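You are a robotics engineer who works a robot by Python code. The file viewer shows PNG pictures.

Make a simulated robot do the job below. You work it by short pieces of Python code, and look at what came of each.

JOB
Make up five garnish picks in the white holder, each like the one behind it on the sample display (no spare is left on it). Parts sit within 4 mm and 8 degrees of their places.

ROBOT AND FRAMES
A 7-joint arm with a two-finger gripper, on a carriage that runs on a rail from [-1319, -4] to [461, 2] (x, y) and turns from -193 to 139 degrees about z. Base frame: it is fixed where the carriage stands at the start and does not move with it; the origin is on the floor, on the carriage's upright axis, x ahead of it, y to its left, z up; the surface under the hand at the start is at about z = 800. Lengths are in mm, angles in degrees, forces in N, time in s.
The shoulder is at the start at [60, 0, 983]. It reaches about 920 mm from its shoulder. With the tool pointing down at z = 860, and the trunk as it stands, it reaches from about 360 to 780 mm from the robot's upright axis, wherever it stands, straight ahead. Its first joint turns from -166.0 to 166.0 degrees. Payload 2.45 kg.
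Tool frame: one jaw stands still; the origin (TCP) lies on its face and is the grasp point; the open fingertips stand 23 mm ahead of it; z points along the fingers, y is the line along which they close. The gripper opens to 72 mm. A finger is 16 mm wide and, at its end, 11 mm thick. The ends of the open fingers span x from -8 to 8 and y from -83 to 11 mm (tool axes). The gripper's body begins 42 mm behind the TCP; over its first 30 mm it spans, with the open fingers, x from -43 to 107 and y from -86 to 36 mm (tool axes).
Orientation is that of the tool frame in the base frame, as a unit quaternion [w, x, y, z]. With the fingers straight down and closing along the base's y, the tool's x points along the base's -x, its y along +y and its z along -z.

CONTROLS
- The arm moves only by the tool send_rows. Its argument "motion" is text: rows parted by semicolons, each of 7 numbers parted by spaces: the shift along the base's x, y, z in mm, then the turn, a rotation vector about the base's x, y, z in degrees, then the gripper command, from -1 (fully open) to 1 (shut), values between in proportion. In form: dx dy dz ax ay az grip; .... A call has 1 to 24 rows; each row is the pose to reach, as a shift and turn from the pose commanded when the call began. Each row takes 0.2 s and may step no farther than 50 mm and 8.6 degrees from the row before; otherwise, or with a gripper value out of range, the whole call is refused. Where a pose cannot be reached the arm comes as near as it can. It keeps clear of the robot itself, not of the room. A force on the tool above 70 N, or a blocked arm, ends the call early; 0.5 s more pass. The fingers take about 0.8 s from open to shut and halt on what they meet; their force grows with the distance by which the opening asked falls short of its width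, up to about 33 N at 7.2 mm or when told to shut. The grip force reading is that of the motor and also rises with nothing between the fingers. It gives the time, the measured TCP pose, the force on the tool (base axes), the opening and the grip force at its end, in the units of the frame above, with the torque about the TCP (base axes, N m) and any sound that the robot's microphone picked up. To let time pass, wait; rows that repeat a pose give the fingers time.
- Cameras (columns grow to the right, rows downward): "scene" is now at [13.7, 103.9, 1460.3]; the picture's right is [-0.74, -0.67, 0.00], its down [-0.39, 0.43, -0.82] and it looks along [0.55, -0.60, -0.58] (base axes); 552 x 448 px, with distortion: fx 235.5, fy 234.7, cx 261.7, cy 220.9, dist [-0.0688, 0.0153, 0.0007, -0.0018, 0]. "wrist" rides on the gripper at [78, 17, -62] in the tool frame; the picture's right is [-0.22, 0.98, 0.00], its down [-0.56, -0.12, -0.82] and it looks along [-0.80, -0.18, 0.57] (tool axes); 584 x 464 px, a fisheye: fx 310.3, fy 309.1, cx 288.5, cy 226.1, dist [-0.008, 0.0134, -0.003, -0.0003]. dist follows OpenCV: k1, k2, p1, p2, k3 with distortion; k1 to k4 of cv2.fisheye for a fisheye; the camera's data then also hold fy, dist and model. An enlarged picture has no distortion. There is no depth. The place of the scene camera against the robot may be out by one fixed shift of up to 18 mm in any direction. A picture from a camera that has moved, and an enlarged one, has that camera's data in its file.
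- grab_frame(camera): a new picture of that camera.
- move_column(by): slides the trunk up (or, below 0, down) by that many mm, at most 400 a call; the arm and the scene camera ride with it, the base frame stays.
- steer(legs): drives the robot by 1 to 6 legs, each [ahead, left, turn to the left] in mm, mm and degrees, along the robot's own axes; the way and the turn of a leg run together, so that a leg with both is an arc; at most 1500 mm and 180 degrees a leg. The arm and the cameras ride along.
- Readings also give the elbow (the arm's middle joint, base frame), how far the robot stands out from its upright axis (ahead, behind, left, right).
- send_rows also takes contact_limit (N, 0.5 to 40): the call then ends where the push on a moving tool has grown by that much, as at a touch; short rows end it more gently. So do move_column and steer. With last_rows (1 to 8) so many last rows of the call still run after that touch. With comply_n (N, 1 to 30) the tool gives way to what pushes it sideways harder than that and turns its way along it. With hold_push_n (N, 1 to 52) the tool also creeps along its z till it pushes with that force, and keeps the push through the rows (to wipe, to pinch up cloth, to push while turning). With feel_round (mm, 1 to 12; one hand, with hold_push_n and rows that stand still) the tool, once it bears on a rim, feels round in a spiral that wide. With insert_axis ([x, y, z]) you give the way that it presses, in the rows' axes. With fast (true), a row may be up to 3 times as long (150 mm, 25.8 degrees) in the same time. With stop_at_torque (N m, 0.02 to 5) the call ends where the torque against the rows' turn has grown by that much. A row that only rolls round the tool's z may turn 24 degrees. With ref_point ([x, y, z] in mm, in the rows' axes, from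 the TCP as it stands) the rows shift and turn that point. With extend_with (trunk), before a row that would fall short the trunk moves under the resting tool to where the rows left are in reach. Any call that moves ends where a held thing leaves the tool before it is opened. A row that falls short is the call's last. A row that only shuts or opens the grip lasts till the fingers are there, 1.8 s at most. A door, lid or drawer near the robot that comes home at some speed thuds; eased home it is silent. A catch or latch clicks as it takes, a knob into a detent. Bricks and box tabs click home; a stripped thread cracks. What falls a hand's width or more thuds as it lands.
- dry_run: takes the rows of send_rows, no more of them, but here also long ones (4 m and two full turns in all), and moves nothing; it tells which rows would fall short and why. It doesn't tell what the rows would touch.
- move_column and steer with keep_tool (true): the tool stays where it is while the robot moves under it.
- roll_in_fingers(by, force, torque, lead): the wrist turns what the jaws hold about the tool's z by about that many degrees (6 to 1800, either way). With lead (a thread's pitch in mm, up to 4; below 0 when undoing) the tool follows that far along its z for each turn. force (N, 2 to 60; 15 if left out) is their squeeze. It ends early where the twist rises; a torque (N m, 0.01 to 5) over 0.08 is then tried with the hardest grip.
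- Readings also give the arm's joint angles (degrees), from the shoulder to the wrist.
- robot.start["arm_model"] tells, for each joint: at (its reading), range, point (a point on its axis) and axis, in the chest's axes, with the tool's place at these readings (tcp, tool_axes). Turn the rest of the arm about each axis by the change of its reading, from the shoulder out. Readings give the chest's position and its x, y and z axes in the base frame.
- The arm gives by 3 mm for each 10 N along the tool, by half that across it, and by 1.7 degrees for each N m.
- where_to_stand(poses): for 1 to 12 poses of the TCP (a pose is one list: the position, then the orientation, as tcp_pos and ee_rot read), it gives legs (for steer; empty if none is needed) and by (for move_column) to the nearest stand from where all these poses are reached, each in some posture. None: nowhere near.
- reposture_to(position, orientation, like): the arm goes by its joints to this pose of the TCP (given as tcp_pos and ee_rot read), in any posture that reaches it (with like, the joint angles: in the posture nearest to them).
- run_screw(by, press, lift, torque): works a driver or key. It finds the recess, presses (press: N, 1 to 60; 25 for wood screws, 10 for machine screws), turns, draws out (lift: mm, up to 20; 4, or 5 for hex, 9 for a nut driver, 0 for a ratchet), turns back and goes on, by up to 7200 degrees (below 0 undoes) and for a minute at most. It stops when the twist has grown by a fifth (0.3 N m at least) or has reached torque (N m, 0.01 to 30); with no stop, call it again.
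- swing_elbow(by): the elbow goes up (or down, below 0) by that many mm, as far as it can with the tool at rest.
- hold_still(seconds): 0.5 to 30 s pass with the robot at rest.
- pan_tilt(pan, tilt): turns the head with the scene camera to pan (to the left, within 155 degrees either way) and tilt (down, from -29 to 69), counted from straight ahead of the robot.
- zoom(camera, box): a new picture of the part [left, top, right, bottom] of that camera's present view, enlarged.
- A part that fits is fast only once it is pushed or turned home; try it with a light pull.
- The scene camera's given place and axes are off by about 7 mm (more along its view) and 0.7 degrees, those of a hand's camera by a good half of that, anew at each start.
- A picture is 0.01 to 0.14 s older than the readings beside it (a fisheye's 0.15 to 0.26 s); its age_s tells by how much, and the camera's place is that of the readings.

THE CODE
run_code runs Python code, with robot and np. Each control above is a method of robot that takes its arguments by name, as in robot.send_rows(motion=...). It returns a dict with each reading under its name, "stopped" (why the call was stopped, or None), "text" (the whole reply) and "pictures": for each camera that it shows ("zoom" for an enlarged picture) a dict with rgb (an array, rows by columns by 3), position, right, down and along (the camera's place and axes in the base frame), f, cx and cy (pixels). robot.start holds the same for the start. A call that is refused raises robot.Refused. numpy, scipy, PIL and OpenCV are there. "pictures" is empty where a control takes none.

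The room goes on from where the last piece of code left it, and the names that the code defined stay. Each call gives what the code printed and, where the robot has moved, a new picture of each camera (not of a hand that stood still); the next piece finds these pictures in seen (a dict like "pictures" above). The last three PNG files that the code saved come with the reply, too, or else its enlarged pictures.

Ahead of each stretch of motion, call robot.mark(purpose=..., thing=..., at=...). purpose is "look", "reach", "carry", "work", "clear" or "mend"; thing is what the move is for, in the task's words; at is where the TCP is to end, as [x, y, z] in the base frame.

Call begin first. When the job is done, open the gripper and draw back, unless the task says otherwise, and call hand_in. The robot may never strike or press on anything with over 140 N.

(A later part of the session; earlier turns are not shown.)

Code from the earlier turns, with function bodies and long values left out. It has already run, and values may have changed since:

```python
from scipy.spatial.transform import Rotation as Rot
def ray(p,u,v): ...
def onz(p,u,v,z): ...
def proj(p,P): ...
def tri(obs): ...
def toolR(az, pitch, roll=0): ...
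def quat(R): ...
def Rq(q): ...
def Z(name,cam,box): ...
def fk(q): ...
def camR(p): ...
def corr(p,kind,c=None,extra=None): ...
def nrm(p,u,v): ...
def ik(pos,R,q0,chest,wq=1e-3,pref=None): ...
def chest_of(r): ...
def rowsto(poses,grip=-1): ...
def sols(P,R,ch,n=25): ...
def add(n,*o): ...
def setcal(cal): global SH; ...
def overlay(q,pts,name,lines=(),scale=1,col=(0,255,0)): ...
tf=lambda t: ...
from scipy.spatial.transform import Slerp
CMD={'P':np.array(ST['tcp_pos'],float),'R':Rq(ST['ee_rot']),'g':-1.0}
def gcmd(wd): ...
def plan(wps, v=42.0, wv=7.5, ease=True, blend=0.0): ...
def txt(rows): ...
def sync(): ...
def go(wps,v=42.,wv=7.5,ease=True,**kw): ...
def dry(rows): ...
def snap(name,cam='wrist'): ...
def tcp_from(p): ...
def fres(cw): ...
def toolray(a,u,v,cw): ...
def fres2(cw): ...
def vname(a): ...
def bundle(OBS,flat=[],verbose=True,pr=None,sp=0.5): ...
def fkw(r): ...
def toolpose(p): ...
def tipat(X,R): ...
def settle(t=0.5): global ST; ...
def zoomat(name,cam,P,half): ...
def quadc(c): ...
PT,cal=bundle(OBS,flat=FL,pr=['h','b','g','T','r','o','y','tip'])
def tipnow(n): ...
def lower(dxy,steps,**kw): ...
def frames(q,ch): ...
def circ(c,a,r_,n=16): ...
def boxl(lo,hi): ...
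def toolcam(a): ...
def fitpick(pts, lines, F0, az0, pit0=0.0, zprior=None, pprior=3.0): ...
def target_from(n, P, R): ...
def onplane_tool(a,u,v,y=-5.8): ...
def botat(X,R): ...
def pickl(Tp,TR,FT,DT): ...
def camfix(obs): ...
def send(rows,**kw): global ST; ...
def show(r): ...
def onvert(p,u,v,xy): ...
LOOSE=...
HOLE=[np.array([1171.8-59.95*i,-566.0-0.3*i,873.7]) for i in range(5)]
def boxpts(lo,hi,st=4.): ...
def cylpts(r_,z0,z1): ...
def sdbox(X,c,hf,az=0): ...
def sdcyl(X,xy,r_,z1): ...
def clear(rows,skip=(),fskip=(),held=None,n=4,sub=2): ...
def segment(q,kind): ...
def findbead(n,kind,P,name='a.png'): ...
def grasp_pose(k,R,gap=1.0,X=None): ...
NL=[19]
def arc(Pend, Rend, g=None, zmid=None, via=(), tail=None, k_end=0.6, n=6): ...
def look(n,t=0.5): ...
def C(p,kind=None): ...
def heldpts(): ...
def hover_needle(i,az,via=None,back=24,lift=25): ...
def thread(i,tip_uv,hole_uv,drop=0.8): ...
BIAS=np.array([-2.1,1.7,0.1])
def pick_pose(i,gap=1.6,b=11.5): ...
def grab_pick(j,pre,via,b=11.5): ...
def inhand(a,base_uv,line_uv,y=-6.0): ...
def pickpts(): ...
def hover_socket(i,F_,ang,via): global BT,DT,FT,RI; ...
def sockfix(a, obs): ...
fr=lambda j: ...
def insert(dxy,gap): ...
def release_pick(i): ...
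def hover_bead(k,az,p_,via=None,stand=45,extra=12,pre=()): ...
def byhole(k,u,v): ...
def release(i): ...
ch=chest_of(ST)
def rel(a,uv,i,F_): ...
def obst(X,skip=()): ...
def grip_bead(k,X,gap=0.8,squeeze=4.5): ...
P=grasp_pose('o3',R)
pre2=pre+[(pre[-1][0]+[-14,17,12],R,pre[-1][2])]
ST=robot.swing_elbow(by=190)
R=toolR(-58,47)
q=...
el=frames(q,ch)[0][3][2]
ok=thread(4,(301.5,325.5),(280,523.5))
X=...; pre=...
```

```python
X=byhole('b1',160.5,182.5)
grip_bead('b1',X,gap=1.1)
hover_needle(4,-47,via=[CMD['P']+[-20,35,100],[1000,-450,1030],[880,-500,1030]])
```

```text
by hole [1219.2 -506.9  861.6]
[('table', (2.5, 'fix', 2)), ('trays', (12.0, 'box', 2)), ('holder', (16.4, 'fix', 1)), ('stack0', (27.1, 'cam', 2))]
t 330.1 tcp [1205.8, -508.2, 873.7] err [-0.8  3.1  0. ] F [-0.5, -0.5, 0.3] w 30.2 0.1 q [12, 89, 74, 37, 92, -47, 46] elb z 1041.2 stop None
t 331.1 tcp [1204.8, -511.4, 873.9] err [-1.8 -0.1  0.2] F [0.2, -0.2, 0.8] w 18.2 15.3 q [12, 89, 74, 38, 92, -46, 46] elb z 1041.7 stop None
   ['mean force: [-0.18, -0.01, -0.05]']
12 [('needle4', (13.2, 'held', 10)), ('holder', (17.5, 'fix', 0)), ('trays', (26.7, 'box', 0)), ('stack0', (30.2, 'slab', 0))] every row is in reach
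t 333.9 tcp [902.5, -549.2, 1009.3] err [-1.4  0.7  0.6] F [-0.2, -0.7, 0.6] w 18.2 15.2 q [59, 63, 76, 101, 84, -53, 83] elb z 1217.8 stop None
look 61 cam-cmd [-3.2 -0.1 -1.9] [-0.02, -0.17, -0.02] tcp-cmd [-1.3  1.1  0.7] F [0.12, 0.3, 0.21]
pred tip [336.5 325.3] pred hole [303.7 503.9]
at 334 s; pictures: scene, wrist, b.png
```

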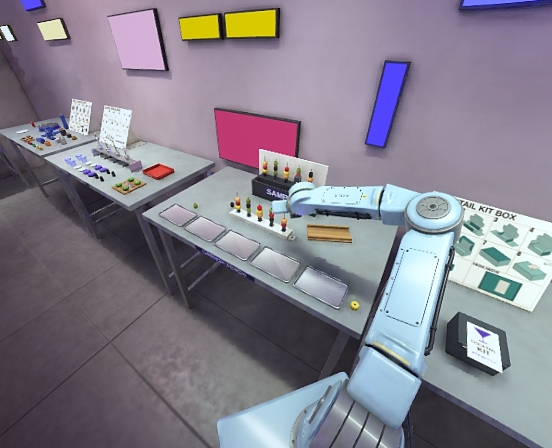

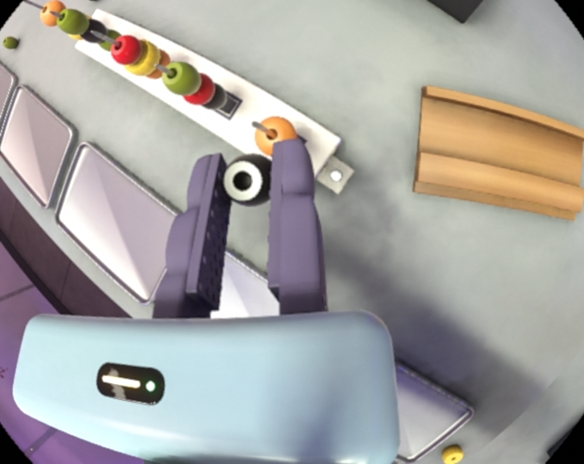

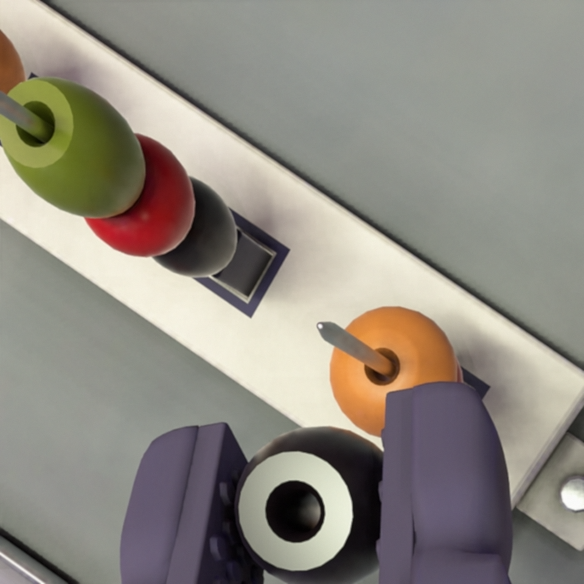

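```python
ok=thread(4,(320,326),(295,510.5))
if ok:
    pre=release(4);R=CMD['R'];Pend=np.array([760,-470,1040.])
    keep=dict(CMD);CMD['P'],CMD['R'],CMD['g']=pre[-1]
    rows=plan(arc(Pend,toolR(-52,48),-1.,via=[CMD['P']+[-45,45,35]]),v=44);cl=clear(rows);CMD.update(keep);print(cl,dry(pre+rows));assert cl[0][1][0]>5
    robot.mark(purpose='clear',thing='finished garnish picks',at=Pend.tolist())
    send(pre+rows);NL[0]+=1;n=NL[0];look(n,1.0)
    Z('s%da'%n,'scene',[220,145,330,245]);Z('s%db'%n,'scene',[225,186,300,246]);Z('s%dc'%n,'scene',[250,145,325,205])
```

```text
tip [ 933.9 -565.9  978.6] off [1.9 1.3] bead in hand [ -1.9 -10.2  15.6] vs [-1.5 -9.1 16. ]
[('stack3', (24.5, 'mov', 1)), ('needle3', (34.2, 'mov', 0)), ('holder', (67.2, 'fix', 2)), ('stack2', (84.5, 'mov', 1))]
t 337.9 tcp [919.8, -564.5, 962.2] err [-1.6  3.1 -0.5] F [0.6, 0.2, -0.4] w 18.2 14.9 q [55, 68, 72, 97, 78, -51, 84] elb z 1180.7 stop None
bead bottom 938.0 seat 937.8
t 338.5 tcp [919.9, -564.4, 962.1] err [-1.5  3.2 -0.6] F [0.6, 0.1, -0.4] w 29.1 0.0 q [55, 68, 72, 97, 78, -51, 84] elb z 1180.7 stop None
   ['mean force: [-0.01, -0.05, 0.1]']
[('stack4', (21.7, 'fix', 0)), ('needle4', (22.8, 'fix', 0)), ('stack3', (53.8, 'mov', 0)), ('needle3', (60.6, 'mov', 0))] every row is in reach
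t 340.7 tcp [758.5, -466.9, 1039.5] err [-1.5  3.1 -0.5] F [0.1, -0.1, 0.0] w 71.9 0.1 q [82, 50, 85, 127, 88, -52, 92] elb z 1300.7 stop None
look 62 cam-cmd [-1.7  1.6 -1.1] [0.02, -0.16, 0.22] tcp-cmd [-1.4  2.7 -0.5] F [-0.16, 0.26, 0.11]
at 342 s; pictures: scene, wrist, 570_zoom.png, 571_zoom.png, 572_zoom.png
```

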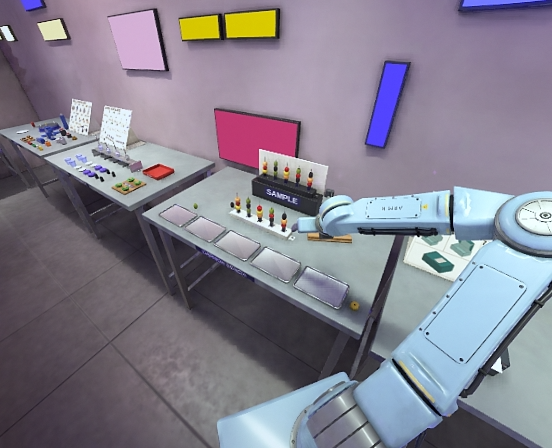

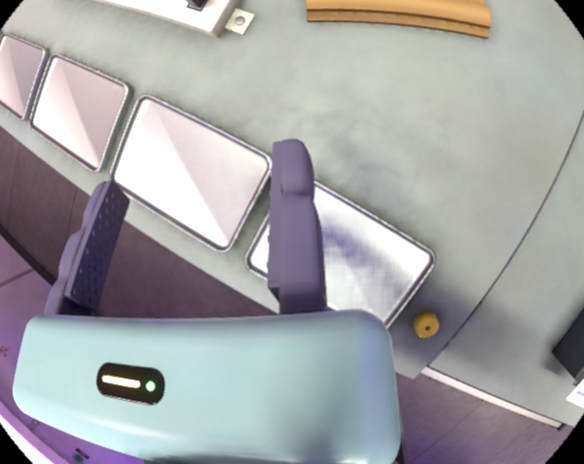

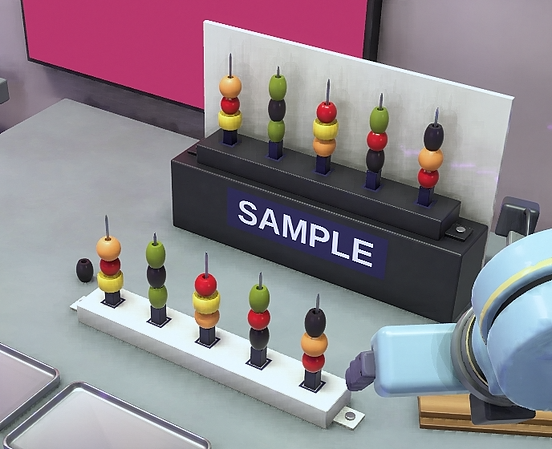

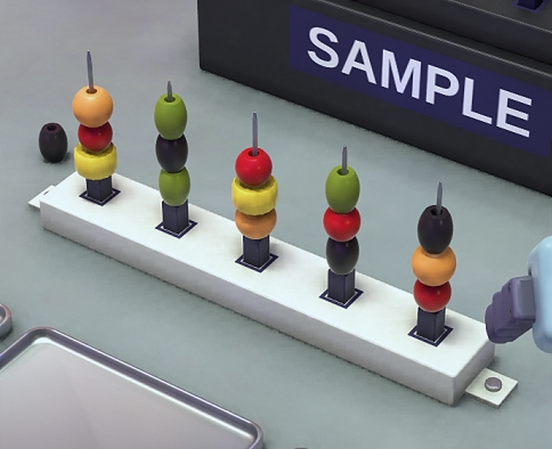

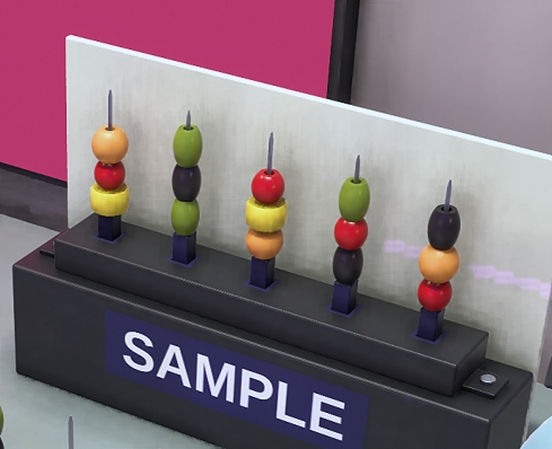

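```python
cb,cc=C('s62b'),C('s62c')
mine=[((89,50),(91.5,90.5)),((169.5,80),(170,98)),((254,112),(254,152)),((345,146),(343.5,171)),((440,181),(437,211))]
samp=[((110,88),(110.5,128)),((189,109),(188.5,128)),((271,131),(269.5,172)),((359,155),(356,181)),((450,179),(446,208))]
for i in range(5):
    t=onvert(cb,*mine[i][0],HOLE[i]);b=onvert(cb,*mine[i][1],HOLE[i]);xy=[HOLE[i][0]+3,-788.3]
    ts=onvert(cc,*samp[i][0],xy);bs=onvert(cc,*samp[i][1],xy)
    print(i+1,'point above holder',round(t[2]-873.7,1),'side offset',round(np.linalg.norm((t-HOLE[i])[:2]),1),'bare needle',round(t[2]-b[2],1),'| sample',round(ts[2]-963.5,1),round(ts[2]-bs[2],1))
print('spares',onz(cb,53,142,861.6),PT['b2'],onz(C('w62'),426,324,857.9),PT['y3'],onz(C('s62'),195.5,206,861.6),PT['g2'])
```

```text
1 point above holder 105.0 side offset 0.4 bare needle 28.2 | sample 104.7 27.6
2 point above holder 105.2 side offset 0.8 bare needle 12.2 | sample 104.7 12.8
3 point above holder 105.1 side offset 1.5 bare needle 27.1 | sample 104.7 27.3
4 point above holder 104.8 side offset 1.2 bare needle 16.6 | sample 104.2 17.0
5 point above holder 105.1 side offset 1.6 bare needle 19.8 | sample 104.5 18.6
spares [1247.  -607.2  861.6] [1245.7 -607.   861.5] [ 574.4 -392.7  857.9] [ 575.3 -395.3  858. ] [1389.4 -497.9  861.6] [1388.7 -497.8  861.5]
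at 342 s; pictures: none, as the robot has not moved
```

Request:
hand_in()

```text
Handed in.
```

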